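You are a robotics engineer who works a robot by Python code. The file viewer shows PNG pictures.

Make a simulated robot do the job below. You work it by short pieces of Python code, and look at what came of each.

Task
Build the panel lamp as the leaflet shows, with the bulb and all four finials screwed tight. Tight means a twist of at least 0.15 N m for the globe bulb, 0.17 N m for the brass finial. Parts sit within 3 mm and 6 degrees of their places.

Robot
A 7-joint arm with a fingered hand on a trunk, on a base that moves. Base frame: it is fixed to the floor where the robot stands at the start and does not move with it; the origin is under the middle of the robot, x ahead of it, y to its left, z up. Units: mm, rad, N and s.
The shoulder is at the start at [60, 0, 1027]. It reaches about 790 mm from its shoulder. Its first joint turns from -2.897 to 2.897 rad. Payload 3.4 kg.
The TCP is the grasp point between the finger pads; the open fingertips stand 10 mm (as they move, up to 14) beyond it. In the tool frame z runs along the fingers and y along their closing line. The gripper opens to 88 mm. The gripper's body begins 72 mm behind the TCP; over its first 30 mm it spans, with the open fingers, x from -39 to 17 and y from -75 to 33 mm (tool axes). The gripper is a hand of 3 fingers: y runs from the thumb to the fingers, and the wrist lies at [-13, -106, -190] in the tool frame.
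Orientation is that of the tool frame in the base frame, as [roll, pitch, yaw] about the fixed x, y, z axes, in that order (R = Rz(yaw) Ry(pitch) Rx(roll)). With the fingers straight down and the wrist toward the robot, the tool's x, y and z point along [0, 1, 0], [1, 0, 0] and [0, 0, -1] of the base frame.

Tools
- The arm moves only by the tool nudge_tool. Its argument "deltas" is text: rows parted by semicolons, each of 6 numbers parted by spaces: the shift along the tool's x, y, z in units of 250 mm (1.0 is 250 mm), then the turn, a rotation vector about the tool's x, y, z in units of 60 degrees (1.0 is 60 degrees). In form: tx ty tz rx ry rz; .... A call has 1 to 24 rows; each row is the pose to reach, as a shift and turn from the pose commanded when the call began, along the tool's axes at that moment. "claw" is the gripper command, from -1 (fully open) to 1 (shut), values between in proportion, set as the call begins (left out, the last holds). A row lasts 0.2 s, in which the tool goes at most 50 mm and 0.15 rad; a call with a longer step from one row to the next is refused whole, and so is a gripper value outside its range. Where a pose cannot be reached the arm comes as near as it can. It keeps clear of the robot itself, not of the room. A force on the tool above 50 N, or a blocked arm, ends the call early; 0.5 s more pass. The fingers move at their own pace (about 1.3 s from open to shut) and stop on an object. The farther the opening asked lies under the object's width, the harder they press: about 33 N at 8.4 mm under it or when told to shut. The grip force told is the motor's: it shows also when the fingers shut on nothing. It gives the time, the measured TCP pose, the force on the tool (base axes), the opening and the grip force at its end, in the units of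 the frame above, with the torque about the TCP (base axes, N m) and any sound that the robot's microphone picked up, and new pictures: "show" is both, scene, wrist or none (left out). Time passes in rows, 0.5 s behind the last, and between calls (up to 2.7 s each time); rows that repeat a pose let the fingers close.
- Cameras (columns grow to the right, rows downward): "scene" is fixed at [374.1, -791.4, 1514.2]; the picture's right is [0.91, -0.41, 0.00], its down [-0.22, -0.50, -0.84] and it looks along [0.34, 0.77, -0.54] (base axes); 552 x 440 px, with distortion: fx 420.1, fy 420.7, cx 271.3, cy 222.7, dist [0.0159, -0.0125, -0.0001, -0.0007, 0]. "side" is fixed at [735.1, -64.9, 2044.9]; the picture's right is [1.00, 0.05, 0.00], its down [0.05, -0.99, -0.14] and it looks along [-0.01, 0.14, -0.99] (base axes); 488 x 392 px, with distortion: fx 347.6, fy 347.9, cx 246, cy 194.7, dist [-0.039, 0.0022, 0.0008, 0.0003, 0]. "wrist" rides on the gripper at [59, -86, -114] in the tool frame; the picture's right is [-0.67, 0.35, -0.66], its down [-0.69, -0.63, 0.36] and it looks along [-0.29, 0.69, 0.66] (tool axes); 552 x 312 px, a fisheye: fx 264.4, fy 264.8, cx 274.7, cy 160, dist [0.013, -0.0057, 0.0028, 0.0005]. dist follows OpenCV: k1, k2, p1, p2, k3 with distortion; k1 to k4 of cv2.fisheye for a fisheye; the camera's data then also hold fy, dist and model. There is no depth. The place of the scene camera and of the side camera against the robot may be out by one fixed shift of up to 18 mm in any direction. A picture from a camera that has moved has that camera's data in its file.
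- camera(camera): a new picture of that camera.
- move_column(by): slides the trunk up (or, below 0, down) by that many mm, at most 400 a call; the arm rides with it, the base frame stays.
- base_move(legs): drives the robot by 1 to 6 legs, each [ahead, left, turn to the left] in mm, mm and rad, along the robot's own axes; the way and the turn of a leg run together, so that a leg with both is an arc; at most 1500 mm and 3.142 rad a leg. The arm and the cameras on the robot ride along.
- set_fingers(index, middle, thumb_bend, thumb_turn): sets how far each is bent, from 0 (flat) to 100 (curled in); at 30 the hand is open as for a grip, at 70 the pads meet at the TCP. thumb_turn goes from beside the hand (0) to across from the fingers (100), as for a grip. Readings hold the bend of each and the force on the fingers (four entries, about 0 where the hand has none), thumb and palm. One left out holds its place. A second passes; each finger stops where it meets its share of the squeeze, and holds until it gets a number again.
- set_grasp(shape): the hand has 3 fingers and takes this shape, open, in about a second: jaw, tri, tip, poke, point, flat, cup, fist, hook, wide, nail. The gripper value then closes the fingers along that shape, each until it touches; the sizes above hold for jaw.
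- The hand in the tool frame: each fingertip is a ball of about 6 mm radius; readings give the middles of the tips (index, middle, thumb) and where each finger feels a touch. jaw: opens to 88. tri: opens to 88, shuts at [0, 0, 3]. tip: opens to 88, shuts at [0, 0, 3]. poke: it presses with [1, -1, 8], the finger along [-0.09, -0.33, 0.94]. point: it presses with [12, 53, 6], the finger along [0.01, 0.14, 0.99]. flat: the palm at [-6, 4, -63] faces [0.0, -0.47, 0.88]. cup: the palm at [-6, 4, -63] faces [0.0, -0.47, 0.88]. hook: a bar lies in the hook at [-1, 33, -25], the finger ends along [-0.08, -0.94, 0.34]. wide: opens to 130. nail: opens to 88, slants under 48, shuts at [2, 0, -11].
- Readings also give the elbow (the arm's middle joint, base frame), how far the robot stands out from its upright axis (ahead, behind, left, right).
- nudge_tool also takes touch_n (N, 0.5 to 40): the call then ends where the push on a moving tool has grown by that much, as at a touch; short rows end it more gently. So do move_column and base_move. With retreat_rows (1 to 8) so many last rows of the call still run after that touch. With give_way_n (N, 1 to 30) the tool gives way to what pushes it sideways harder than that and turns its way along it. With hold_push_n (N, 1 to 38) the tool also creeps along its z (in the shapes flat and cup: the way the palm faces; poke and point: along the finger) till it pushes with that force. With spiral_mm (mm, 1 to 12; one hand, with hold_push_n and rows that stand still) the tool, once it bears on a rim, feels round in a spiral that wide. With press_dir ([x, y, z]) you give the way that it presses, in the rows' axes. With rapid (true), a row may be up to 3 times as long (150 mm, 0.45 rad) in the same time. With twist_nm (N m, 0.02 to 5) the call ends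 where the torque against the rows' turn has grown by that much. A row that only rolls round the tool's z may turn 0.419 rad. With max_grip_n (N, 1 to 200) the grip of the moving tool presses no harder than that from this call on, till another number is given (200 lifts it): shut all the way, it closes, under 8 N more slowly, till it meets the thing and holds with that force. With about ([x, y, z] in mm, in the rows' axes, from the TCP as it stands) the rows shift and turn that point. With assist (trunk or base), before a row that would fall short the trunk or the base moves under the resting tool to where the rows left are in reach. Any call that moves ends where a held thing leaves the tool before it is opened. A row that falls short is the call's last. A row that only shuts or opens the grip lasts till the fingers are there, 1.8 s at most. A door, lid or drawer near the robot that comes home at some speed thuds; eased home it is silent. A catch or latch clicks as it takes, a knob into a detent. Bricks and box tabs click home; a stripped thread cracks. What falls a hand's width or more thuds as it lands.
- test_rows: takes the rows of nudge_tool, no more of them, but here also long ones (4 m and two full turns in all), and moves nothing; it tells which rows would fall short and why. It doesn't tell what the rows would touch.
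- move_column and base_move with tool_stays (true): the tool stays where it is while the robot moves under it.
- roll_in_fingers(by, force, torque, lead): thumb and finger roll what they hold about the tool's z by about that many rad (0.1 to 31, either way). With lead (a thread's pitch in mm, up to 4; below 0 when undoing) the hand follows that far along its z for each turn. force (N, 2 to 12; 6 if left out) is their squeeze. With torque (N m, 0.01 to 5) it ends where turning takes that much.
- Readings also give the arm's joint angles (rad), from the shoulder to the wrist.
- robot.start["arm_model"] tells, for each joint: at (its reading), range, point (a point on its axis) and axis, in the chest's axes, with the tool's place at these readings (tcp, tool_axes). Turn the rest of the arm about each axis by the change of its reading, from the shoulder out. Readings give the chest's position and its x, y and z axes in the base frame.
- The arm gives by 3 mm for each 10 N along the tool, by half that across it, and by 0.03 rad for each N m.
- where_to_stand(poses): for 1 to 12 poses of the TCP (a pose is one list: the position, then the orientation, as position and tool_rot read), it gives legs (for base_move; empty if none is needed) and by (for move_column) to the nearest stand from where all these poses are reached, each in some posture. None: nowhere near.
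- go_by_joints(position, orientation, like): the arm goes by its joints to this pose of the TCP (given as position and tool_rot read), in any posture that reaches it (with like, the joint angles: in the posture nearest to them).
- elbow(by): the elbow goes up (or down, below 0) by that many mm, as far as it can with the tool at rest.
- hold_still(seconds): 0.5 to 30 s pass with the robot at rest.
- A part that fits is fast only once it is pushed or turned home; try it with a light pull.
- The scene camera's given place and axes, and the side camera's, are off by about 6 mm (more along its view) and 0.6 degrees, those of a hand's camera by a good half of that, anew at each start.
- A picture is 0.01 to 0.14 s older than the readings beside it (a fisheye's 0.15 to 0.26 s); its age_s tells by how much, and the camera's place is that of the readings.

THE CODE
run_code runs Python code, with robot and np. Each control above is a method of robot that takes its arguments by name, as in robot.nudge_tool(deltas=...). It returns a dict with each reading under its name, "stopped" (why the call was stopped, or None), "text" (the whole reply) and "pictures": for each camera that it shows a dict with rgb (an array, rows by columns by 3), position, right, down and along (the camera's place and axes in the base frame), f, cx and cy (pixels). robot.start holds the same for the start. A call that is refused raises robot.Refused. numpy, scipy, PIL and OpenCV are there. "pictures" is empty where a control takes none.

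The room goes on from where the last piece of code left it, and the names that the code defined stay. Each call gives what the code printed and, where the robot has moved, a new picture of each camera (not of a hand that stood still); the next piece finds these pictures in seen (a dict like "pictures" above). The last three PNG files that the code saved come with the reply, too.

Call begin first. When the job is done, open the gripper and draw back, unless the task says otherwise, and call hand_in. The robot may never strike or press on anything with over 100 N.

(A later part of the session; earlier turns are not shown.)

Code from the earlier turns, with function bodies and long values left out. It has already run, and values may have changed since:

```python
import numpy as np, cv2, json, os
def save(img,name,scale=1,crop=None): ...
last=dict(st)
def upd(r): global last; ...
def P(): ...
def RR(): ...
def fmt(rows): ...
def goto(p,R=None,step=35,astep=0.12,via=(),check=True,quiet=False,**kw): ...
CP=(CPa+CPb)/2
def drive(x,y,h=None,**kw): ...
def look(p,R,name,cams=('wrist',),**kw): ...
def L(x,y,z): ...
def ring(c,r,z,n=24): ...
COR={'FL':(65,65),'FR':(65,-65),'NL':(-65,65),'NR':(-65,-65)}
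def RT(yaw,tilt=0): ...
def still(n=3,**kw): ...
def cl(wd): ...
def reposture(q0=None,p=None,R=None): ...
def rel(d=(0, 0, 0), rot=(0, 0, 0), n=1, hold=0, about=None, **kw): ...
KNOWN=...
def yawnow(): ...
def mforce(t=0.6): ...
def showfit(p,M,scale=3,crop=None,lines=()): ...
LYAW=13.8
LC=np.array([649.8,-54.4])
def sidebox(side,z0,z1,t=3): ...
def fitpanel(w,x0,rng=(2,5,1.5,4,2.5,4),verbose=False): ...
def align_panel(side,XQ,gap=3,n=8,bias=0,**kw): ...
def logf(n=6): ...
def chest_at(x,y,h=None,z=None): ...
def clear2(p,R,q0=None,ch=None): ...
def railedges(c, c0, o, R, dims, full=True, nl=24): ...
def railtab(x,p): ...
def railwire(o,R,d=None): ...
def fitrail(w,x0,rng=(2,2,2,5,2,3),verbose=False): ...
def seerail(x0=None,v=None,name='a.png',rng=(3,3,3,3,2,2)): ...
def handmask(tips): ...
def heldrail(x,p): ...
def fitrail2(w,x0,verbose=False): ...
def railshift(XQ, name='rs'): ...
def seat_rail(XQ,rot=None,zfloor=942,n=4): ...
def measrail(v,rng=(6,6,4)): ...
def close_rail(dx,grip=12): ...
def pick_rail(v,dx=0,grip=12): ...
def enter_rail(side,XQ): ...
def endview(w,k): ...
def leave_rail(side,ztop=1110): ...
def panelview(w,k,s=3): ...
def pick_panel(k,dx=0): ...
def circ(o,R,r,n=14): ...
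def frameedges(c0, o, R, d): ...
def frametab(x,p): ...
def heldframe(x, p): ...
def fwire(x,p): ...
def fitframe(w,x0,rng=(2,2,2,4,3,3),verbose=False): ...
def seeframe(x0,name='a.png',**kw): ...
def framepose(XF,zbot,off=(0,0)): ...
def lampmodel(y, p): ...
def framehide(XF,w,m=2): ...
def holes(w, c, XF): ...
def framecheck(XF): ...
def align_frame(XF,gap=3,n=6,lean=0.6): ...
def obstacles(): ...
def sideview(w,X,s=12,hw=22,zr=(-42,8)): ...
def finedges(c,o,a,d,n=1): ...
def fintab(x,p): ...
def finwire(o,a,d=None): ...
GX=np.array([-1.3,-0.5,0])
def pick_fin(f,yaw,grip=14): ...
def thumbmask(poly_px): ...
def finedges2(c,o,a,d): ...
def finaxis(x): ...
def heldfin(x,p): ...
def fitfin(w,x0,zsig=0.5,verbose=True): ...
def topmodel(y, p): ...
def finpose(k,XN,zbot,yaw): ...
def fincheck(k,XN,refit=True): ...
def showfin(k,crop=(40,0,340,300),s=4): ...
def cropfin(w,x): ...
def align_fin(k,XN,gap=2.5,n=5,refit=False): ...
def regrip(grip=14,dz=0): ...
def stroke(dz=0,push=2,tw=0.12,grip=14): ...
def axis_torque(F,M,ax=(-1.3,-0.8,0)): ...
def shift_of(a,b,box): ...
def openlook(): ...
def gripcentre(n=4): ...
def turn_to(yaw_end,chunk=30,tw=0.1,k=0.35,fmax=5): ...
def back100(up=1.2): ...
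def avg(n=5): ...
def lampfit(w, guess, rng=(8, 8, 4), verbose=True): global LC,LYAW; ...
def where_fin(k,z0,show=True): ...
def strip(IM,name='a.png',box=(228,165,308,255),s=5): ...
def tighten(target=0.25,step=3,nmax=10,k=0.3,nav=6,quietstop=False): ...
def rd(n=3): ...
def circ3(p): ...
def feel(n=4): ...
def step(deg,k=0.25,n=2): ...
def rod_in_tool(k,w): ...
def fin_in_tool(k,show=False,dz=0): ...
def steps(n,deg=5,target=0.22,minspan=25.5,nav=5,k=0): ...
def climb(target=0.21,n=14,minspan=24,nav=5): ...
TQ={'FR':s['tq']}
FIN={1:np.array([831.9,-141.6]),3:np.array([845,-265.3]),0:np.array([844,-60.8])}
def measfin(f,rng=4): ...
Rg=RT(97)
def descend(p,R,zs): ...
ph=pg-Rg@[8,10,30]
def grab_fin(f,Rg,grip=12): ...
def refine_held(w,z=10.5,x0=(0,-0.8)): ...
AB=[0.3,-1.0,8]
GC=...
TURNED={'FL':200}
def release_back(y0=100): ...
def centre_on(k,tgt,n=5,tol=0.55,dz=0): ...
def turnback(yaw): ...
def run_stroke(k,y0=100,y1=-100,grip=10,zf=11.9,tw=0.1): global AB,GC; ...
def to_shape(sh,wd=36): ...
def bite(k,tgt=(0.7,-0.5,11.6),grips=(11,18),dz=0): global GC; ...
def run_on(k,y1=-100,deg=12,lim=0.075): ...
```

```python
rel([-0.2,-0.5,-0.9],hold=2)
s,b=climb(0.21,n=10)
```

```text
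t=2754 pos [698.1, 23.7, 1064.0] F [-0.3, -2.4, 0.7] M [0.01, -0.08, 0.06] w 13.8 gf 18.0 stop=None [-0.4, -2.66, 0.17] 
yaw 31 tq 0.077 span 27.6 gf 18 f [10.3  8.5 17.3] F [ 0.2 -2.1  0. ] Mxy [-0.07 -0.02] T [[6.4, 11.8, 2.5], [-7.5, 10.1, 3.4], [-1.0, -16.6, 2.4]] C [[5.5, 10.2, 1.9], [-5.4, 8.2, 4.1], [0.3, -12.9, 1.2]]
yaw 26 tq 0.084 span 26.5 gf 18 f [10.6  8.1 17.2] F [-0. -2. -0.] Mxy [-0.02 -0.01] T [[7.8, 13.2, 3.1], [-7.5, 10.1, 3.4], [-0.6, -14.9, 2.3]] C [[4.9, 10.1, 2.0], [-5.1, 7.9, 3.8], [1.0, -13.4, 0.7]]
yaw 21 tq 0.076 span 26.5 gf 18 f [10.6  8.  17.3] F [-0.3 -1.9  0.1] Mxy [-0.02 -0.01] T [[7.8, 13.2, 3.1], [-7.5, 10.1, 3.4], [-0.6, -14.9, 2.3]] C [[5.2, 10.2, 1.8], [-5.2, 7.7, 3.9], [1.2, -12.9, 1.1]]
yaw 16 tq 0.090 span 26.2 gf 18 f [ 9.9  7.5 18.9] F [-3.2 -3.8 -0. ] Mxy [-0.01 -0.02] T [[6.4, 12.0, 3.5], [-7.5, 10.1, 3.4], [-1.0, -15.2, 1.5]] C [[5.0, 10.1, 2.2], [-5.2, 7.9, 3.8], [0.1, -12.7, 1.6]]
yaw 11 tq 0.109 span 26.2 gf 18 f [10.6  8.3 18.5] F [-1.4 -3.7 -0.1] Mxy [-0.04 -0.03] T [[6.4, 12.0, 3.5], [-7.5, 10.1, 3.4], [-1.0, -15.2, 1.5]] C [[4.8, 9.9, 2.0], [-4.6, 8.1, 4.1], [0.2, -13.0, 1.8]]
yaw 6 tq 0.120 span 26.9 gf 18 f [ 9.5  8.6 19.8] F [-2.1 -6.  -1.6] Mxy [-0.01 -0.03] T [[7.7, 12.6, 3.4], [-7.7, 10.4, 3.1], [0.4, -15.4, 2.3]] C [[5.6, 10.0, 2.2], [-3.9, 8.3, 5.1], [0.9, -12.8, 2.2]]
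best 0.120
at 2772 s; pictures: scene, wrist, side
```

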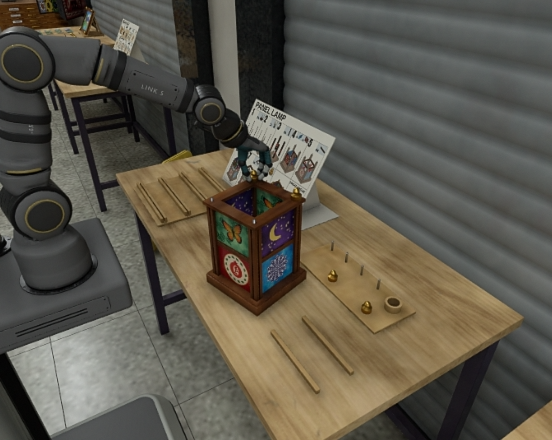

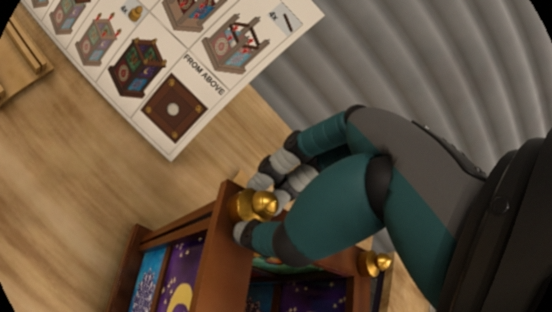

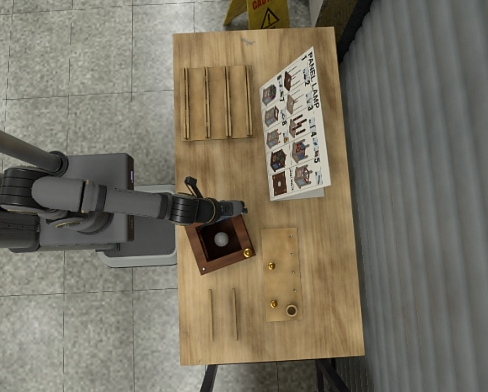

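```python
def step(deg,k=0.25,n=2,lim=3.0):
    F=np.array(last.get('mean force',[0,0,0])); d=np.clip(k*F,-0.6,0.6)*(np.linalg.norm(F[:2])>lim); d[2]=np.clip(0.25*F[2],-0.5,0.5)*(abs(F[2])>1.5)
    R0=RR(); rows=[list(R0.T@d/250*j/n)+[0,0,deg/60*j/n] for j in list(range(1,n+1))+[n,n]]
    r=upd(robot.nudge_tool(deltas=fmt(rows),about=[float(GC[0]),float(GC[1]),8]))
    ex=[l for l in r['text'].split('\n') if l.split(':')[0] not in KNOWN and not l.startswith('at ')]
    if ex: print(ex)
    return r
def climb(target=0.21,n=14,minspan=24.5,nav=5,ymin=30):
    s=feel(3); best=s['tq']; prev=s['tq']
    for i in range(n):
        deg=float(np.clip((target+0.005-s['tq'])/0.012,3,6))
        r=step(deg,k=0.12); s=feel(nav); best=max(best,s['tq'])
        if s['tq']>=target:
            s2=feel(8)
            if s2['tq']>=target-0.005: print('tight %.3f'%s2['tq']); return s2,True
        if r['stopped'] or s['span']<minspan or np.linalg.norm(s['F'])>6.5 or yawnow()<ymin: break
        if s['tq']<prev-0.07: print('slip'); break
        prev=s['tq']
    print('best %.3f'%best); return s,False
release_back(108)
if bite('FL',grips=(11,19)): s,ok=climb(0.21,n=14)
```

```text
rod in tool [ 0.9  0.4 12. ] axis [-0.   -0.01 -1.  ] | finial [0.9 0.1] n 32
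rod in tool [ 0.9  0.3 12. ] axis [-0.   -0.01 -1.  ] | finial [ 0.9 -0. ] n 28
yaw 106 tq 0.023 span 31.1 gf 3 f [1.6 1.6 2.1] F [1.3 1.4 0. ] Mxy [0.   0.01] T [[6.6, 14.7, 3.3], [-7.8, 12.8, 2.9], [-0.3, -17.3, 2.9]] C [[5.9, 11.0, 1.8], [-4.8, 8.8, 2.6], [2.0, -11.9, 0.9]]
centre [ 1.99 -0.57]
yaw 106 tq 0.023 span 27.6 gf 12 f [5.1 4.9 9.1] F [1.9 1.3 0. ] Mxy [-0.05 -0.01] T [[6.7, 13.5, 2.5], [-7.2, 12.1, 3.0], [0.2, -14.8, 2.2]] C [[5.9, 11.1, 3.0], [-5.0, 8.8, 2.9], [1.1, -12.3, 1.2]]
yaw 106 tq -0.000 span 27.2 gf 19 f [10.1 10.8 17.4] F [2.9 2.1 0. ] Mxy [-0.09 -0.06] T [[7.5, 13.4, 2.7], [-6.0, 11.4, 4.1], [0.2, -14.8, 2.2]] C [[6.2, 9.9, 2.6], [-4.0, 9.1, 6.0], [1.2, -11.5, 1.2]]
yaw 106 tq 0.037 span 26.9 gf 18 f [ 9.9  9.  17.6] F [ 2.   1.7 -0. ] Mxy [-0.06  0.02] T [[7.5, 13.4, 2.7], [-7.7, 10.7, 2.9], [0.2, -14.8, 2.2]] C [[6.1, 10.0, 3.1], [-6.0, 8.2, 4.8], [1.1, -12.2, 0.4]]
yaw 100 tq 0.103 span 26.7 gf 19 f [11.   8.5 19. ] F [ 2.4  1.1 -0. ] Mxy [-0.09 -0.  ] T [[7.5, 13.4, 2.7], [-8.5, 10.4, 2.3], [-0.6, -14.8, 2.0]] C [[5.7, 10.2, 3.0], [-5.9, 8.4, 4.0], [0.7, -12.2, 1.0]]
yaw 95 tq 0.121 span 27.8 gf 19 f [13.   7.7 18.7] F [ 1.1  1.  -0.2] Mxy [-0.08  0.01] T [[6.9, 14.3, 2.7], [-8.6, 11.7, 2.9], [0.5, -14.8, 2.4]] C [[6.0, 11.0, 3.3], [-5.8, 8.2, 3.7], [1.0, -11.5, 0.7]]
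yaw 88 tq 0.112 span 27.1 gf 19 f [13.1  9.  18.4] F [ 1.   1.9 -0.1] Mxy [-0.1  -0.01] T [[7.0, 13.5, 2.7], [-8.6, 11.7, 2.9], [-1.2, -14.5, 1.9]] C [[6.1, 10.8, 3.1], [-6.2, 9.2, 5.1], [-0.2, -12.0, 1.0]]
yaw 82 tq 0.137 span 26.5 gf 19 f [13.8  9.5 20.9] F [ 3.9  0.1 -0.1] Mxy [-0.08 -0.01] T [[8.0, 12.9, 3.3], [-6.8, 10.8, 4.1], [-0.2, -14.7, 2.1]] C [[7.0, 11.0, 2.9], [-4.9, 8.9, 5.0], [0.9, -11.9, 1.1]]
yaw 76 tq 0.164 span 27.5 gf 19 f [13.8  7.5 21.7] F [ 3.5 -0.9  0.1] Mxy [-0.09  0.  ] T [[8.0, 12.9, 3.3], [-7.7, 11.8, 4.4], [1.1, -15.1, 1.5]] C [[6.7, 10.8, 2.9], [-4.0, 9.0, 4.9], [2.3, -12.1, 0.9]]
yaw 72 tq 0.177 span 27.2 gf 19 f [14.4  7.9 20.2] F [ 1.8  0.8 -0.2] Mxy [-0.09 -0.01] T [[8.0, 12.9, 3.3], [-7.7, 11.8, 4.4], [0.3, -14.8, 1.7]] C [[7.1, 11.0, 3.1], [-4.2, 8.7, 5.7], [2.1, -11.9, 1.2]]
yaw 69 tq 0.167 span 25.6 gf 19 f [14.   7.3 19.5] F [ 0.4 -1.9 -2.8] Mxy [-0.07 -0.02] T [[8.0, 12.9, 3.3], [-8.3, 9.0, 2.8], [-0.3, -14.6, 1.9]] C [[7.1, 10.9, 2.9], [-3.6, 7.1, 5.7], [1.0, -12.2, 1.2]]
yaw 65 tq 0.201 span 25.4 gf 19 f [14.6  6.7 20.4] F [-0.1 -1.8 -0.8] Mxy [-0.07 -0.01] T [[8.0, 12.9, 3.3], [-8.3, 8.7, 2.8], [-0.3, -14.6, 1.9]] C [[7.0, 11.2, 2.8], [-4.2, 7.0, 5.3], [1.1, -12.1, 1.1]]
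yaw 62 tq 0.214 span 25.4 gf 19 f [14.8  7.7 21.1] F [ 1.8 -2.8 -1.3] Mxy [-0.05 -0.01] T [[8.0, 12.9, 3.3], [-8.3, 8.7, 2.8], [-0.3, -14.6, 1.9]] C [[7.1, 11.2, 2.9], [-5.3, 7.0, 6.1], [1.1, -11.9, 0.8]]
yaw 62 tq 0.205 span 25.4 gf 19 f [14.8  7.7 21.1] F [ 1.7 -2.7 -1.2] Mxy [-0.06 -0.01] T [[8.0, 12.9, 3.3], [-8.3, 8.7, 2.8], [-0.3, -14.6, 1.9]] C [[7.2, 11.2, 2.8], [-4.9, 6.9, 6.0], [1.0, -12.1, 1.1]]
yaw 59 tq 0.217 span 26.0 gf 19 f [15.7  7.1 20.5] F [ 0.5 -2.  -0.1] Mxy [-0.07 -0.03] T [[8.0, 12.9, 3.3], [-8.3, 8.7, 2.8], [0.4, -15.2, 2.8]] C [[7.3, 10.8, 2.5], [-4.1, 6.9, 5.9], [2.2, -12.1, 2.0]]
yaw 59 tq 0.213 span 26.0 gf 19 f [15.6  7.1 20.3] F [ 0.6 -1.9 -0.1] Mxy [-0.06 -0.04] T [[8.0, 12.9, 3.3], [-8.3, 8.7, 2.8], [0.4, -15.2, 2.8]] C [[7.1, 11.3, 2.9], [-3.9, 6.8, 6.0], [2.2, -11.7, 1.8]]
tight 0.213
at 2838 s; pictures: scene, wrist, side
```

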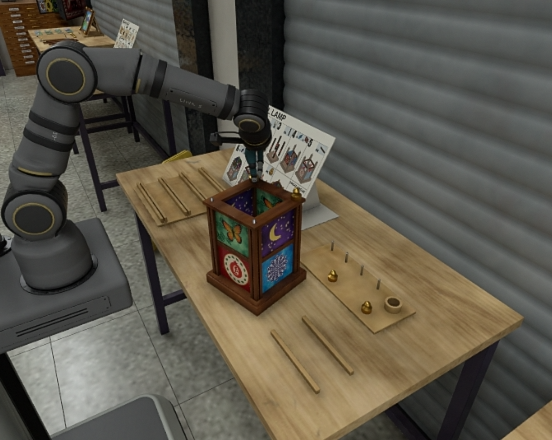

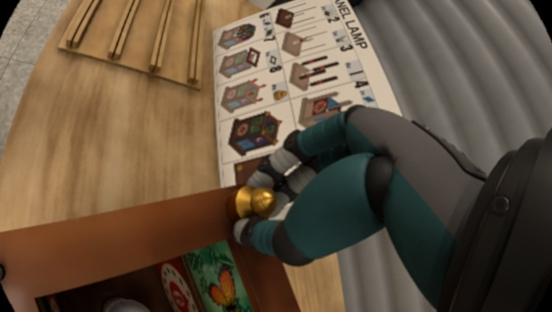

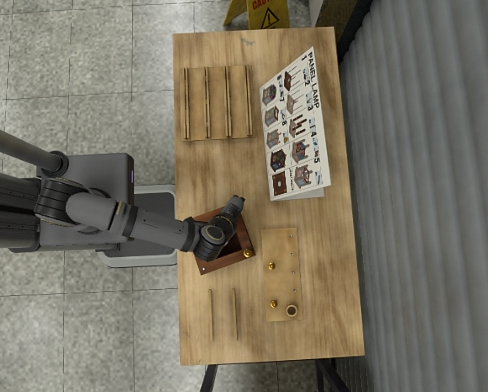

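```python
s,ok=climb(0.235,n=4)
```

```text
yaw 59 tq 0.194 span 25.9 gf 19 f [15.9  8.7 20.1] F [ 1.  -1.9  0. ] Mxy [-0.09 -0.04] T [[8.0, 12.9, 3.3], [-7.4, 8.6, 3.3], [0.4, -15.2, 2.8]] C [[7.0, 11.3, 2.9], [-4.0, 7.4, 6.3], [2.1, -11.9, 1.8]]
yaw 55 tq 0.213 span 25.9 gf 19 f [15.7  8.9 21.2] F [ 1.9 -2.7 -0.4] Mxy [-0.07 -0.01] T [[8.0, 12.9, 3.3], [-6.9, 8.5, 3.5], [0.3, -15.2, 1.7]] C [[6.8, 11.0, 3.3], [-4.0, 7.1, 6.3], [2.1, -12.0, 2.0]]
yaw 52 tq 0.082 span 24.3 gf 19 f [12.3  2.2 19.1] F [ 2.8 -4.8 -0.7] Mxy [-0.07 -0.  ] T [[6.5, 13.7, 3.3], [-8.1, 6.8, 2.3], [0.9, -14.1, 2.2]] C [[7.5, 11.0, 3.0], [-3.9, 4.2, 1.2], [2.5, -11.5, 1.1]]
best 0.213
at 2847 s; pictures: scene, wrist, side
```

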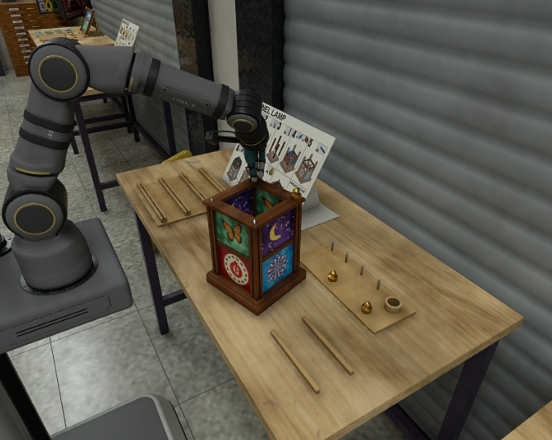

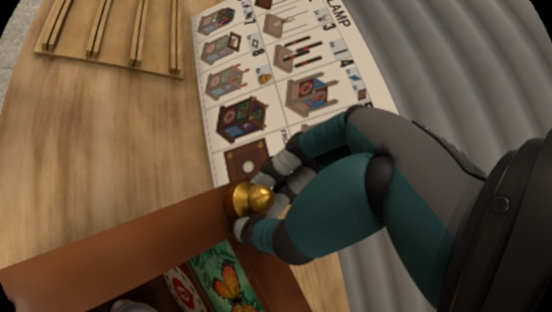

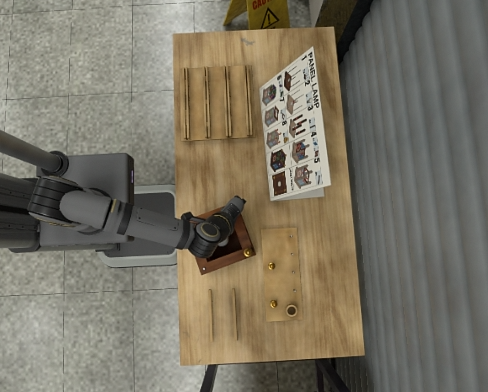

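```python
release_back(108)
if bite('FL',tgt=(0.2,-0.5,11.5),grips=(11,22)): s,ok=climb(0.23,n=7)
```

```text
rod in tool [ 2.5  2.3 12.6] axis [-0.   -0.01 -1.  ] | finial [2.8 2.2] n 35
rod in tool [-0.8 -0.3 10.8] axis [-0.   -0.01 -1.  ] | finial [-0.6 -0.4] n 31
rod in tool [ 0.  -0.  11.4] axis [-0.   -0.01 -1.  ] | finial [ 0.3 -0.3] n 32
yaw 108 tq 0.000 span 30.5 gf 3 f [3.  1.5 2.7] F [-0.7  1.3 -0. ] Mxy [-0.01  0.  ] T [[7.2, 13.3, 3.9], [-6.9, 13.5, 2.8], [0.1, -17.1, 2.3]] C [[6.3, 10.0, 4.1], [-6.1, 9.1, 2.7], [1.2, -13.2, 1.7]]
centre [ 0.38 -1.01]
yaw 108 tq 0.003 span 29.0 gf 8 f [5.  2.7 6.8] F [0.2 0.9 0. ] Mxy [-0.02 -0.01] T [[7.2, 13.3, 3.9], [-8.3, 11.7, 3.0], [0.7, -16.5, 2.3]] C [[5.8, 9.8, 4.0], [-5.9, 7.8, 3.1], [1.3, -12.6, 2.0]]
yaw 108 tq -0.009 span 26.9 gf 22 f [11.8  9.5 20.3] F [ 2.4  2.3 -0.2] Mxy [-0.08 -0.03] T [[9.5, 12.0, 4.3], [-7.1, 11.4, 2.8], [-0.1, -15.2, 2.0]] C [[8.8, 9.3, 3.1], [-4.6, 7.7, 3.8], [1.2, -13.0, 2.0]]
yaw 108 tq 0.081 span 27.5 gf 22 f [14.4 11.  21.8] F [ 1.9  2.3 -0.2] Mxy [-0.06 -0.02] T [[7.4, 12.9, 4.2], [-7.1, 11.4, 2.8], [0.4, -15.4, 2.0]] C [[6.2, 9.8, 3.9], [-5.3, 8.0, 4.4], [1.2, -12.6, 1.9]]
yaw 102 tq 0.096 span 26.6 gf 22 f [17.3 11.9 20.9] F [ 3.4  1.1 -0.1] Mxy [-0.06 -0.02] T [[6.8, 13.4, 3.9], [-8.3, 10.0, 2.9], [-0.4, -14.9, 2.0]] C [[5.4, 10.4, 4.0], [-4.7, 8.1, 7.2], [-0.1, -12.0, 2.1]]
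yaw 96 tq 0.057 span 3.5 gf 22 f [4.3 2.  4.7] F [1.4 0.3 0.3] Mxy [-0.02  0.03] T [[6.6, 3.9, 2.1], [-8.3, 0.0, -0.7], [1.0, -1.6, -1.4]] C [[9.1, 9.2, -1.4], [-4.3, 8.1, 6.8], [-1.1, -12.1, 2.0]]
best 0.096
at 2877 s; pictures: scene, wrist, side
```

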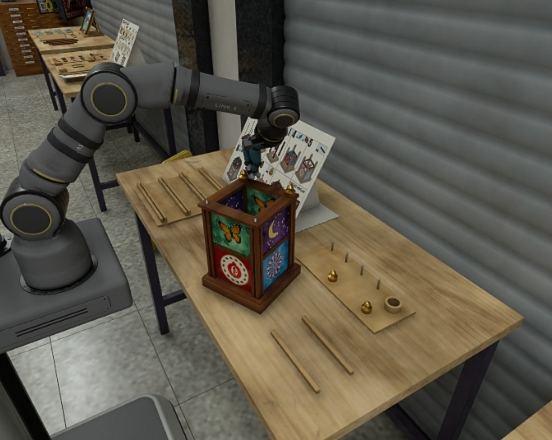

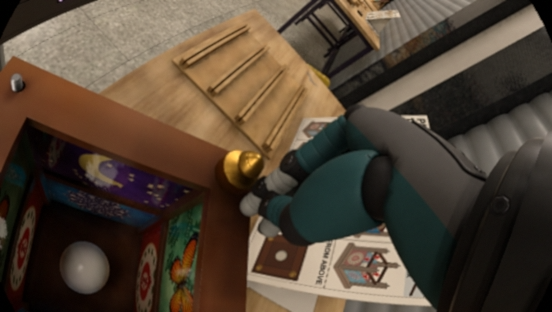

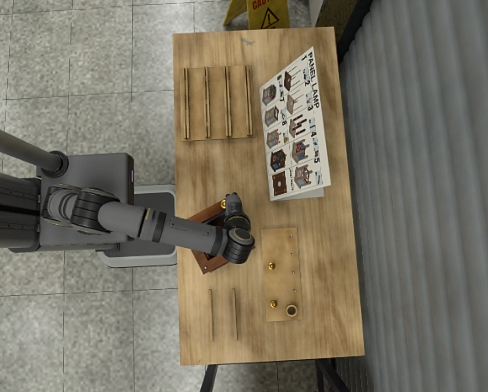

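```python
print(mforce(),last['finger forces'])
r=rel([4,0,2],n=2,touch_n=3); r=rel([0,0,40],n=6,touch_n=3)
still(6,claw=cl(36),max_grip_n=12)
goto(np.r_[P()[:2],1135],RT(80))
Rv=RT(28,25); w=look(L(-10,10,1262)-Rv@CP,Rv,'top3')
DONE=['FR','FL']
w2,M=lampfit(w,[653,-60,30],rng=(10,10,5))
w2,M=lampfit(w,[*LC,LYAW],rng=(2,2,1))
save(showfit(w2,M,3,lines=[ring(L(*COR[k],0),2.7,1058) for k in COR]),'a.png')
```

```text
[-0.11  0.17 -0.05] [0.0, 0.0, 0.0, 0.0, 0.1, 0.0]
t=2878 pos [697.2, 26.7, 1063.7] F [0.0, -0.8, -0.2] M [0.02, 0.01, -0.01] w 0.3 gf 21.8 stop=stopped in row 1: the held thing left the tool; the commanded pose is now the measured one  ['stopped in row 1: the held thing left the tool; the commanded pose is now the measured one']
t=2881 pos [696.1, 24.9, 1105.1] F [-0.9, -0.5, 0.8] M [0.02, 0.02, 0.01] w 0.3 gf 21.7 stop=None  
t=2884 pos [696.5, 27.1, 1135.1] F [0.2, -0.7, -0.5] M [0.01, -0.01, 0.03] w 36.6 gf 0.1 stop=None err [0.2 2.2 0.1] 0.003
t=2886 pos [698.3, -90.7, 1126.6] F [0.7, -0.2, -0.4] M [-0.01, -0.03, -0.01] w 36.6 gf 0.0 stop=None err [ 0.4 -0.3 -0.9] 0.004
top3 [0.145, 0.485, -0.323, 1.148, 0.305, 1.391, -0.845]
fit [-0.04  7.23  1.47  0.87] +- [0.05 0.05 0.05 0.1 ] n 177 med 0.12 px
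lamp [652.96 -52.77] 31.47203763347264 dz 0.8688620788111785
fit [-0.   -0.    0.    0.87] +- [0.05 0.05 0.06 0.1 ] n 177 med 0.12 px
lamp [652.96 -52.77] 31.4725715159634 dz 0.8688293831260631
at 2887 s; pictures: scene, wrist, side, a.png
```

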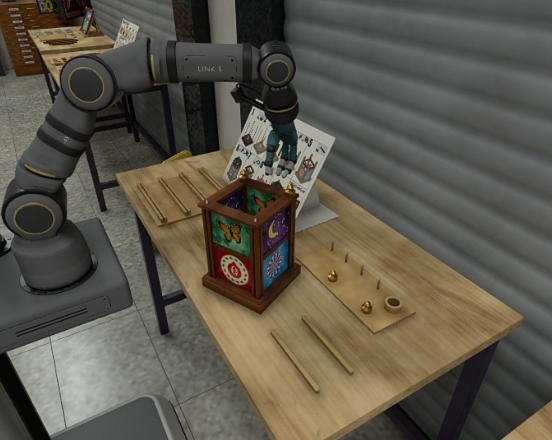

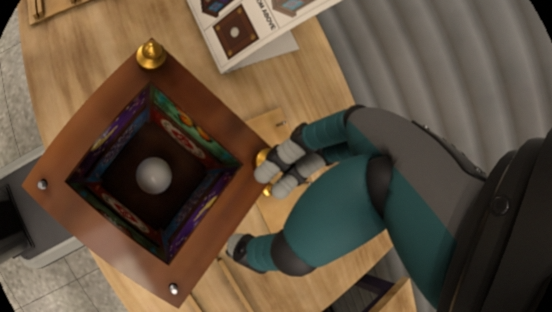

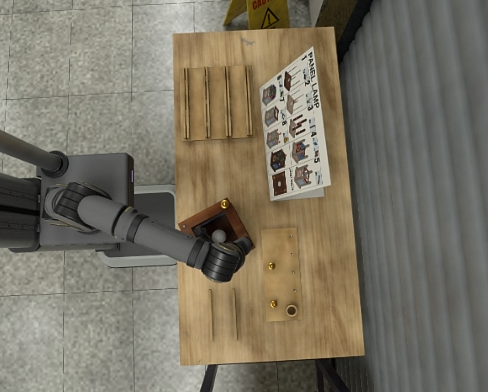

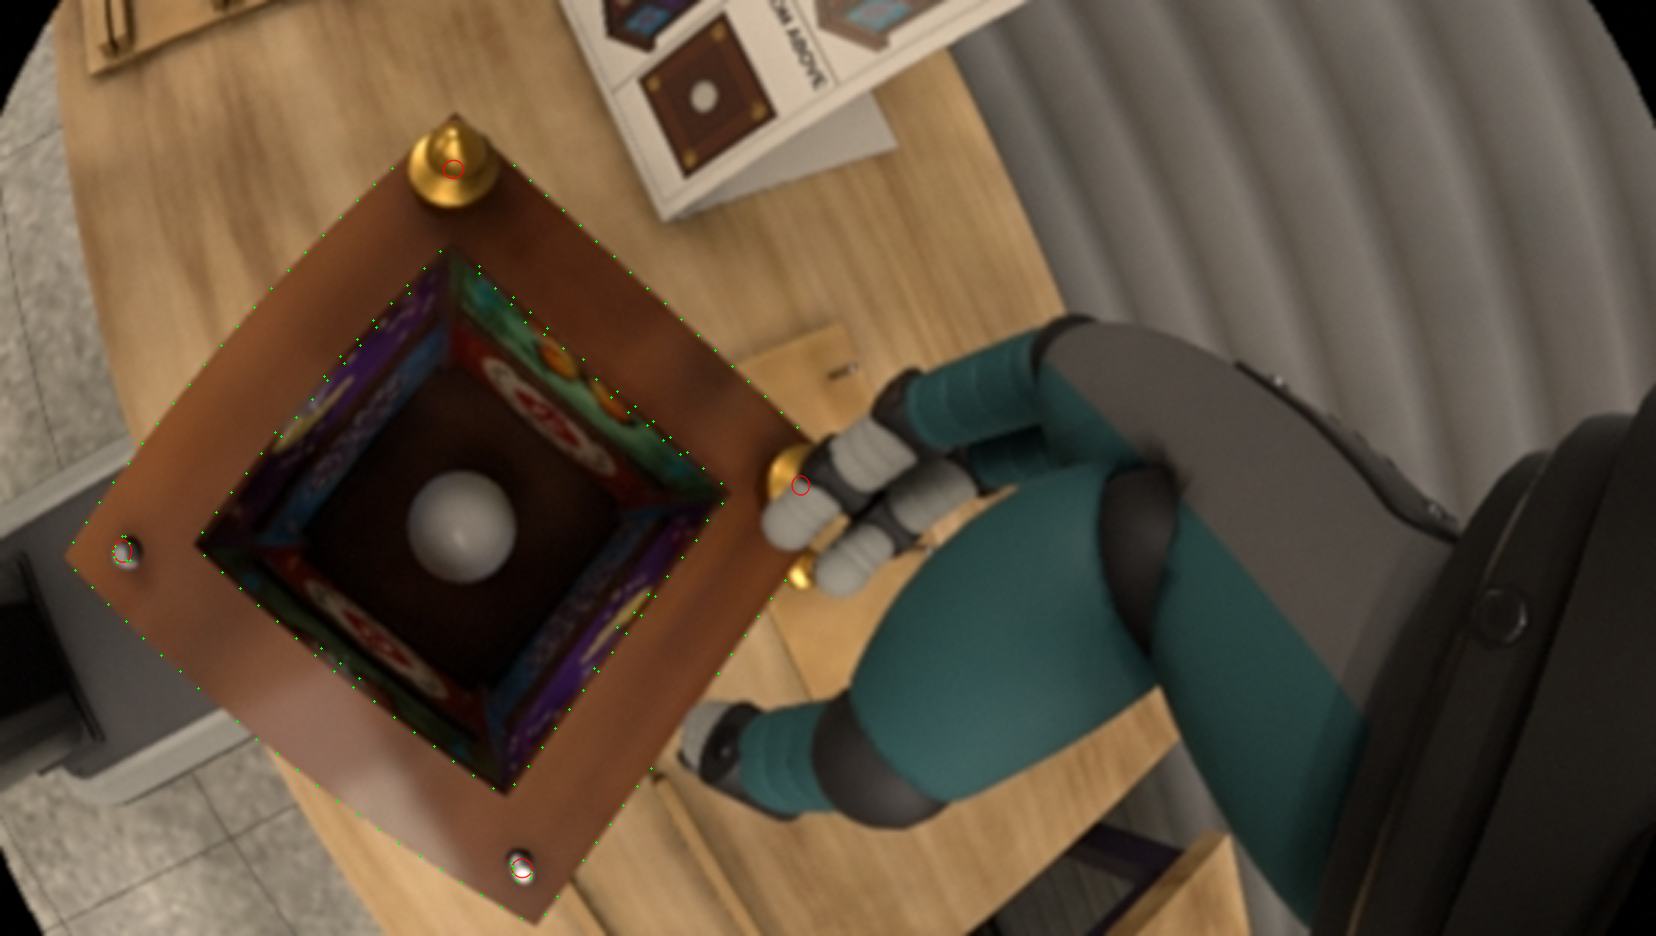

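```python
def hover(k,yaw,z=1095,gc=(0.7,-0.5)):
    p=L(*COR[k],0); R=RT(yaw); t=np.r_[p[:2],z]-R@np.r_[gc,0]
    hi=max(P()[2],1125)
    goto(t,R,via=[(np.r_[P()[:2],hi],RR()),(np.r_[t[:2],hi],R)],quiet=True); print(last['joint angles'])
hover('FL',108); reposture()
rel([0,0,-26],n=5,touch_n=2,hold=1)
if bite('FL',tgt=(0.5,-0.5,11.5),grips=(10,16)): s,ok=climb(0.2,n=7)
```

```text
[0.274, 0.56, 0.056, 1.204, 0.553, 1.665, -2.03]
q [ 0.24  0.55  0.    1.21  0.58  1.67 -2.04] e 0.00 path min [ 675.2    37.39 1094.29] max [ 675.42   37.8  1094.7 ]
t=2891 pos [675.1, 37.8, 1094.6] F [0.2, -1.1, 0.1] M [0.03, 0.02, -0.02] w 36.6 gf 0.0 stop=None [0.274, 0.559, 0.054, 1.206, 0.553, 1.662, -2.03]
t=2892 pos [675.2, 38.3, 1068.1] F [-0.5, -0.3, -0.7] M [0.0, -0.03, -0.03] w 36.6 gf 0.0 stop=None  
rod in tool [-0.9 -0.7 16.4] axis [-0.01  0.01 -1.  ] | finial [-0.7 -1. ] n 36
rod in tool [ 0.8 -0.1 11.7] axis [-0.01  0.01 -1.  ] | finial [ 1.1 -0.5] n 33
rod in tool [ 0.1  0.2 11.4] axis [-0.01  0.01 -1.  ] | finial [ 0.5 -0.2] n 32
yaw 108 tq 0.010 span 32.1 gf 3 f [1.2 1.1 2.8] F [ 0.3 -0.8  0.7] Mxy [-0.02 -0.01] T [[7.1, 15.5, 4.4], [-8.7, 14.2, 2.9], [-0.7, -17.3, 1.7]] C [[4.8, 10.9, 4.0], [-4.8, 10.2, 3.0], [-0.1, -12.1, 2.0]]
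centre [ 0.6  -0.25]
yaw 108 tq -0.007 span 30.2 gf 10 f [4.2 4.6 9.4] F [ 0.3 -0.8  0.2] Mxy [ 0.03 -0.01] T [[7.7, 14.4, 3.0], [-6.9, 13.1, 2.9], [0.8, -16.5, 1.9]] C [[4.8, 11.1, 3.2], [-4.9, 9.8, 3.2], [-0.1, -11.9, 1.9]]
yaw 108 tq -0.051 span 26.7 gf 16 f [ 7.1  9.1 14.9] F [ 1.2 -0.4  0.1] Mxy [-0.02  0.01] T [[8.6, 13.2, 3.1], [-7.7, 11.8, 2.6], [1.5, -14.2, 1.7]] C [[5.8, 11.4, 2.7], [-4.1, 9.7, 3.9], [-0.5, -11.9, 2.2]]
yaw 108 tq -0.071 span 26.7 gf 16 f [ 7.1  9.  14.8] F [ 1.  -0.6  0.2] Mxy [-0.02 -0.  ] T [[8.6, 13.2, 3.1], [-7.7, 11.8, 2.6], [1.5, -14.2, 1.7]] C [[6.0, 11.2, 3.1], [-4.1, 10.0, 3.8], [0.3, -12.3, 1.8]]
yaw 102 tq 0.031 span 27.7 gf 16 f [ 7.7  7.6 14.6] F [-0.1 -1.5  1. ] Mxy [-0.03  0.  ] T [[8.6, 13.2, 3.1], [-7.7, 12.4, 3.2], [-1.1, -14.9, 2.2]] C [[6.0, 11.5, 3.1], [-4.4, 10.3, 5.0], [-1.2, -12.1, 1.9]]
yaw 96 tq 0.146 span 28.2 gf 16 f [12.   6.5 15. ] F [-0.9 -1.  -0. ] Mxy [-0.06  0.02] T [[8.3, 13.9, 3.2], [-8.2, 12.2, 3.4], [-0.6, -15.1, 1.9]] C [[5.9, 11.2, 2.9], [-4.9, 10.3, 5.2], [-0.4, -11.1, 0.6]]
yaw 91 tq 0.124 span 27.5 gf 16 f [ 8.5  4.6 15.7] F [ 3.9 -1.8  0. ] Mxy [-0.04  0.  ] T [[6.9, 13.5, 2.8], [-7.6, 11.2, 2.7], [0.8, -15.2, 1.3]] C [[6.7, 10.9, 3.3], [-5.1, 7.8, 2.9], [1.1, -10.9, 0.9]]
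yaw 84 tq 0.033 span 24.9 gf 16 f [ 8.1  5.8 14.3] F [ 3.  -0.7  0.1] Mxy [-0.07 -0.02] T [[8.0, 12.5, 2.9], [-7.8, 9.9, 2.1], [0.0, -13.8, 1.8]] C [[7.4, 10.4, 2.9], [-4.5, 7.8, 5.9], [-0.1, -11.0, 0.9]]
slip
best 0.146
at 2923 s; pictures: scene, wrist, side
```

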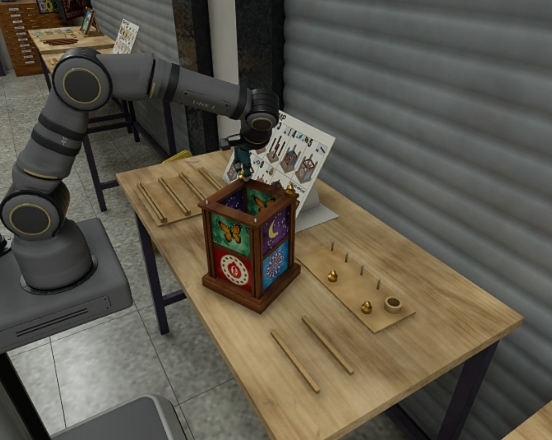

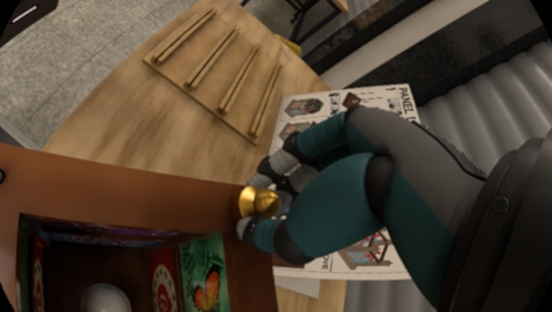

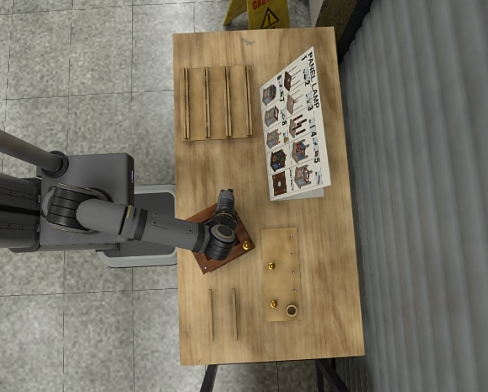

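```python
def climb(target=0.21,n=14,minspan=25,nav=5,ymin=-1e9,dmax=4.5):
    s=feel(3); best=s['tq']; prev=s['tq']
    for i in range(n):
        deg=float(np.clip((target+0.005-s['tq'])/0.014,2.5,dmax))
        r=step(deg,k=0.12); s=feel(nav); best=max(best,s['tq'])
        if s['tq']>=target:
            s2=feel(8)
            if s2['tq']>=target-0.005: print('tight %.3f'%s2['tq']); return s2,True
        if r['stopped'] or s['span']<minspan or np.linalg.norm(s['F'])>6 or yawnow()<ymin: break
        if s['tq']<best-0.05: print('slip'); break
    print('best %.3f'%best); return s,False
def attempts(k,yaws,target=0.2,grips=(8,14),tgt=(0.5,-0.5,11.3),n=8):
    for y in yaws:
        release_back(y)
        if bite(k,tgt=tgt,grips=grips):
            s,ok=climb(target,n=n)
            if ok: return s,True
    return None,False
s,ok=attempts('FL',(100,93))
```

```text
rod in tool [ 0.5  0.3 11.5] axis [-0.    0.01 -1.  ] | finial [ 0.8 -0.2] n 31
yaw 100 tq -0.005 span 31.6 gf 3 f [2.7 1.1 2.7] F [-0.2  0.9 -0.2] Mxy [-0.02  0.01] T [[8.1, 15.5, 4.1], [-7.7, 13.0, 2.9], [-0.4, -17.4, 1.7]] C [[6.2, 10.8, 3.9], [-4.0, 10.0, 2.7], [-0.0, -12.0, 1.9]]
centre [ 2.26 -0.45]
yaw 100 tq 0.005 span 29.8 gf 8 f [5.7 3.  6.8] F [-0.6  1.  -0.1] Mxy [-0.02  0.03] T [[6.9, 15.3, 3.7], [-7.6, 12.4, 3.4], [0.3, -16.0, 2.9]] C [[5.4, 10.8, 4.2], [-5.4, 9.1, 1.7], [-0.2, -11.7, 0.9]]
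yaw 100 tq -0.003 span 27.6 gf 13 f [ 8.8  5.7 12.7] F [-0.4 -0.2  0.1] Mxy [-0.02 -0.01] T [[6.8, 13.7, 4.0], [-7.7, 11.7, 3.1], [-0.1, -14.9, 1.2]] C [[5.8, 11.3, 3.1], [-4.4, 8.8, 5.5], [-0.2, -12.5, 2.1]]
yaw 100 tq -0.020 span 27.6 gf 14 f [ 8.7  5.8 12.7] F [-0.1 -0.4 -0.1] Mxy [-0.04 -0.02] T [[6.8, 13.7, 4.0], [-7.7, 11.7, 3.1], [-0.1, -14.9, 1.2]] C [[5.9, 11.1, 3.1], [-4.0, 9.1, 5.1], [0.2, -11.6, 1.6]]
yaw 96 tq 0.011 span 28.4 gf 10 f [6.3 3.6 8.3] F [-0.2  0.6 -0. ] Mxy [-0.02  0.  ] T [[8.0, 13.7, 3.5], [-7.7, 11.7, 3.1], [0.2, -15.7, 2.1]] C [[7.2, 10.7, 3.2], [-3.8, 9.1, 2.7], [-0.2, -11.8, 0.9]]
yaw 91 tq 0.045 span 27.0 gf 14 f [ 7.5  3.7 13.3] F [ 2.1 -1.5 -1.6] Mxy [-0.05  0.01] T [[7.6, 14.9, 5.1], [-7.8, 11.0, 3.1], [-0.7, -14.1, 2.1]] C [[6.9, 10.9, 2.9], [-5.9, 8.0, 1.8], [0.3, -12.0, 0.8]]
yaw 87 tq 0.080 span 26.0 gf 14 f [ 7.8  3.4 13.6] F [ 1.8 -2.1  0.1] Mxy [-0.03  0.  ] T [[7.5, 12.8, 3.4], [-7.8, 11.0, 3.1], [-0.7, -14.1, 2.1]] C [[7.0, 10.1, 2.7], [-5.9, 8.1, 2.0], [-0.2, -12.3, 1.0]]
yaw 82 tq 0.116 span 27.4 gf 14 f [ 9.1  3.4 13.8] F [ 0.5 -1.3 -0.2] Mxy [-0.04  0.01] T [[6.6, 13.5, 5.2], [-7.8, 11.0, 3.1], [-0.4, -15.1, 1.8]] C [[6.4, 11.1, 2.8], [-5.9, 8.1, 3.0], [-0.2, -11.8, 1.0]]
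yaw 78 tq 0.122 span 26.8 gf 14 f [ 9.1  3.3 14.1] F [-0.1 -1.4 -0.4] Mxy [-0.03  0.01] T [[7.0, 13.0, 4.9], [-7.8, 11.0, 3.1], [-2.3, -14.8, 1.8]] C [[5.9, 9.9, 3.0], [-6.0, 6.7, 2.8], [0.4, -12.6, 1.1]]
yaw 73 tq 0.152 span 26.7 gf 14 f [ 9.9  3.9 13.8] F [ 1.2  0.1 -0.3] Mxy [-0.07  0.02] T [[7.3, 13.4, 4.0], [-7.8, 11.0, 3.1], [-1.3, -14.5, 2.2]] C [[5.9, 11.2, 3.0], [-5.6, 8.4, 3.2], [-0.3, -11.6, 1.0]]
yaw 70 tq 0.181 span 27.2 gf 14 f [ 9.9  3.5 15.6] F [ 2.7 -2.3 -0.4] Mxy [-0.06  0.01] T [[6.7, 13.8, 2.9], [-7.8, 11.0, 3.1], [-1.6, -14.8, 2.2]] C [[5.9, 10.9, 3.1], [-4.5, 9.0, 3.2], [-0.1, -11.8, 1.4]]
yaw 67 tq 0.197 span 26.9 gf 14 f [11.8  2.8 16. ] F [ 1.5 -2.2 -0.3] Mxy [-0.05  0.01] T [[6.9, 14.4, 4.3], [-7.8, 10.5, 3.5], [-0.5, -14.5, 1.6]] C [[6.0, 10.8, 3.2], [-4.9, 8.1, 2.2], [0.3, -12.1, 1.1]]
best 0.197
rod in tool [ 1.3  0.2 12.9] axis [-0.01  0.01 -1.  ] | finial [ 1.4 -0.3] n 31
rod in tool [ 0.7  0.2 11.6] axis [ 0.01 -0.   -1.  ] | finial [ 0.9 -0.3] n 31
yaw 93 tq -0.022 span 30.2 gf 2 f [3.5 1.  2.7] F [-0.2  1.5 -0.2] Mxy [-0.02  0.01] T [[7.6, 14.6, 3.8], [-7.3, 12.7, 3.0], [-0.3, -16.6, 3.2]] C [[7.2, 10.9, 4.0], [-3.9, 9.7, 3.3], [-0.1, -12.0, 1.2]]
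centre [ 2.34 -0.43]
yaw 93 tq -0.004 span 30.1 gf 6 f [5.2 1.5 5.2] F [-0.   1.6 -0. ] Mxy [-0.05  0.02] T [[7.6, 14.3, 3.9], [-7.3, 12.7, 3.0], [-0.3, -16.6, 3.2]] C [[7.0, 10.7, 4.3], [-3.8, 9.1, 2.7], [-0.3, -12.1, 1.0]]
yaw 93 tq -0.032 span 23.8 gf 10 f [5.3 4.  7.3] F [ 0.4  1.3 -0.1] Mxy [-0.03 -0.01] T [[8.1, 9.5, 3.1], [-8.2, 10.9, 3.5], [0.5, -13.6, 2.1]] C [[7.7, 10.1, 2.9], [-5.1, 8.7, 7.7], [-0.0, -11.8, 0.9]]
poor bite
at 2987 s; pictures: scene, wrist, side
```

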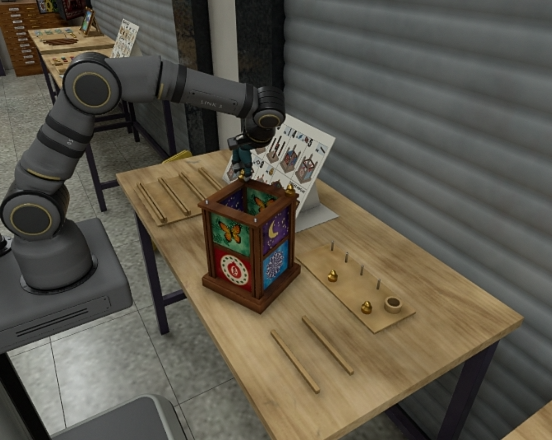

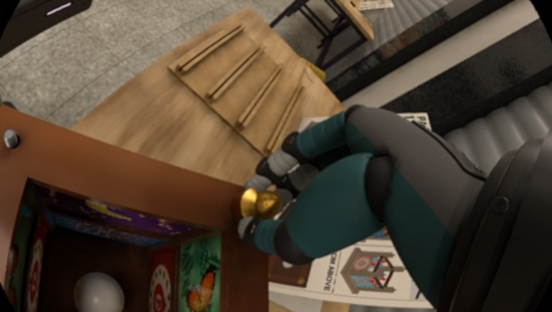

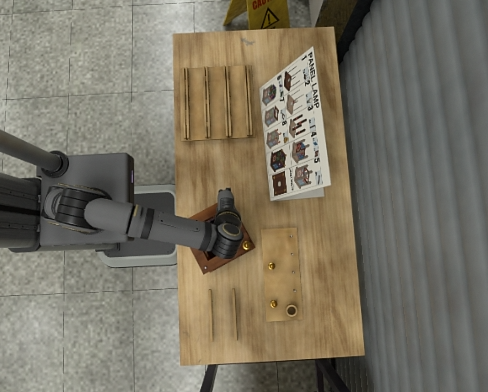

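```python
TQ['FL']=0.197
still(5,claw=cl(38)); print(last['mean force'],last['finger forces'])
rel([0,0,40],n=5,touch_n=3)
r=upd(robot.set_grasp(shape='jaw')); still(5,claw=cl(40),max_grip_n=12)
goto(np.r_[P()[:2],1135],RT(80),quiet=True)
for k in (1,3):
    f=FIN[k]
    for base in ((270,-170),(300,-165)):
        for yaw in (50,65,80):
            ch=chest_at(*base); res=[]
            for z in (1000,930,838):
                o=clear2(np.r_[f,z],RT(yaw),q0=[0.6,0.8,0.45,1.4,0.4,0.9,-1.7],ch=ch); res.append((min([int(v.split()[0]) for v in o[0].values()]+[70]),o[1]))
            print(k,base,yaw,res,o[2].round(1))
```

```text
[-0.02, 0.42, -0.81] [0.1, 0.1, 0.0, 0.0, 0.1, 0.0]
t=2992 pos [677.0, 36.6, 1103.9] F [-0.8, -0.3, 0.2] M [0.02, -0.01, 0.01] w 37.7 gf 0.1 stop=None  
1 (270, -170) 50 [(70, 0.0), (43, 0.0), (51, 0.0)] [ 0.6  0.9  0.4  1.6  0.5  0.5 -1.6]
1 (270, -170) 65 [(70, 0.0), (70, 0.0), (70, 0.0)] [ 0.6  1.   0.4  1.4  0.4  0.7 -1.7]
1 (270, -170) 80 [(69, 0.0), (70, 0.0), (70, 0.0)] [ 0.5  1.1  0.4  1.2  0.3  0.9 -1.8]
1 (300, -165) 50 [(70, 0.0), (43, 0.0), (51, 0.0)] [ 0.7  0.9  0.5  1.7  0.6  0.4 -1.7]
1 (300, -165) 65 [(70, 0.0), (70, 0.0), (70, 0.0)] [ 0.6  0.9  0.5  1.6  0.5  0.6 -1.8]
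1 (300, -165) 80 [(69, 0.0), (70, 0.0), (70, 0.0)] [ 0.6  1.   0.5  1.4  0.4  0.8 -1.9]
3 (270, -170) 50 [(70, 0.0), (70, 0.0), (70, 0.0)] [ 0.7  1.1  0.4  1.3  0.5  0.7 -1.7]
3 (270, -170) 65 [(70, 0.0), (70, 0.0), (70, 0.0)] [ 0.7  1.2  0.4  1.   0.4  1.  -1.8]
3 (270, -170) 80 [(70, 0.0), (70, 0.0), (70, 0.0)] [ 0.6  1.3  0.4  0.8  0.3  1.3 -1.9]
3 (300, -165) 50 [(70, 0.0), (70, 0.0), (70, 0.0)] [ 0.8  1.   0.4  1.4  0.5  0.7 -1.8]
3 (300, -165) 65 [(70, 0.0), (70, 0.0), (70, 0.0)] [ 0.8  1.1  0.4  1.2  0.4  0.9 -1.9]
3 (300, -165) 80 [(70, 0.0), (70, 0.0), (70, 0.0)] [ 0.7  1.2  0.4  1.   0.3  1.1 -2. ]
at 2997 s; pictures: scene, wrist, side
```

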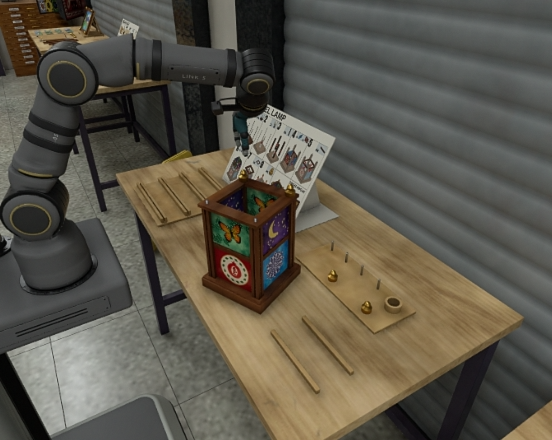

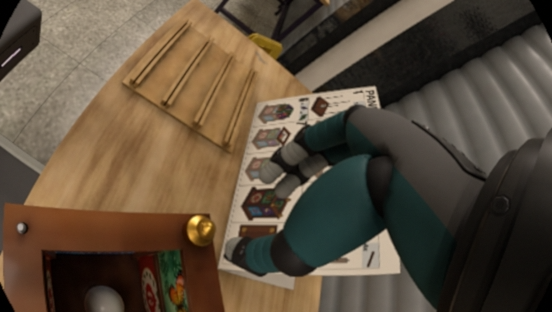

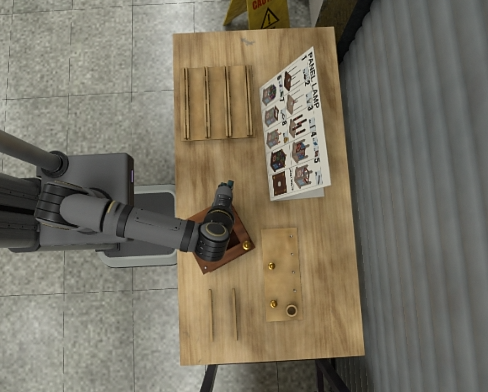

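```python
drive(270,-170,touch_n=8)
def fetch(k,yaw):
    global f,Rg,ph
    f=FIN[k]; Rg=RT(yaw); pg=np.r_[f,837.7]-Rg@GX; ph=pg-Rg@[8,10,30]
    goto(np.r_[ph[:2],1130],Rg,claw=cl(40))
    descend(ph,Rg,(1020,930,ph[2]))
    f=measfin(f); print(f)
fetch(1,70)
```

```text
base [268.8, -174.2, 0.102] t=3001 pos [757.4, -133.5, 1134.4] F [-0.4, 0.1, 0.5] M [0.0, 0.0, 0.02] w 39.8 gf 0.1 stop=None
t=3002 pos [835.1, -153.1, 1130.3] F [-0.4, 0.5, 0.8] M [-0.03, 0.01, -0.02] w 39.8 gf 0.0 stop=None err [ 0.2 -0.3  0.3] 0.009
1020 {} [ 0.28  0.67 -0.01  1.27  0.71  1.18 -1.68] 1106.7
930 {} [ 0.3   0.81  0.02  1.33  0.75  1.02 -1.82] 1106.7
867.7 {} [ 0.3   0.95  0.02  1.32  0.81  0.93 -1.92] 1106.8
fit [ 832.73 -141.18  827.72] +- [0.16 0.15 0.3 ] n 65 med 0.13 px
[ 832.73 -141.18]
at 3015 s; pictures: scene, wrist, side, b.png
```

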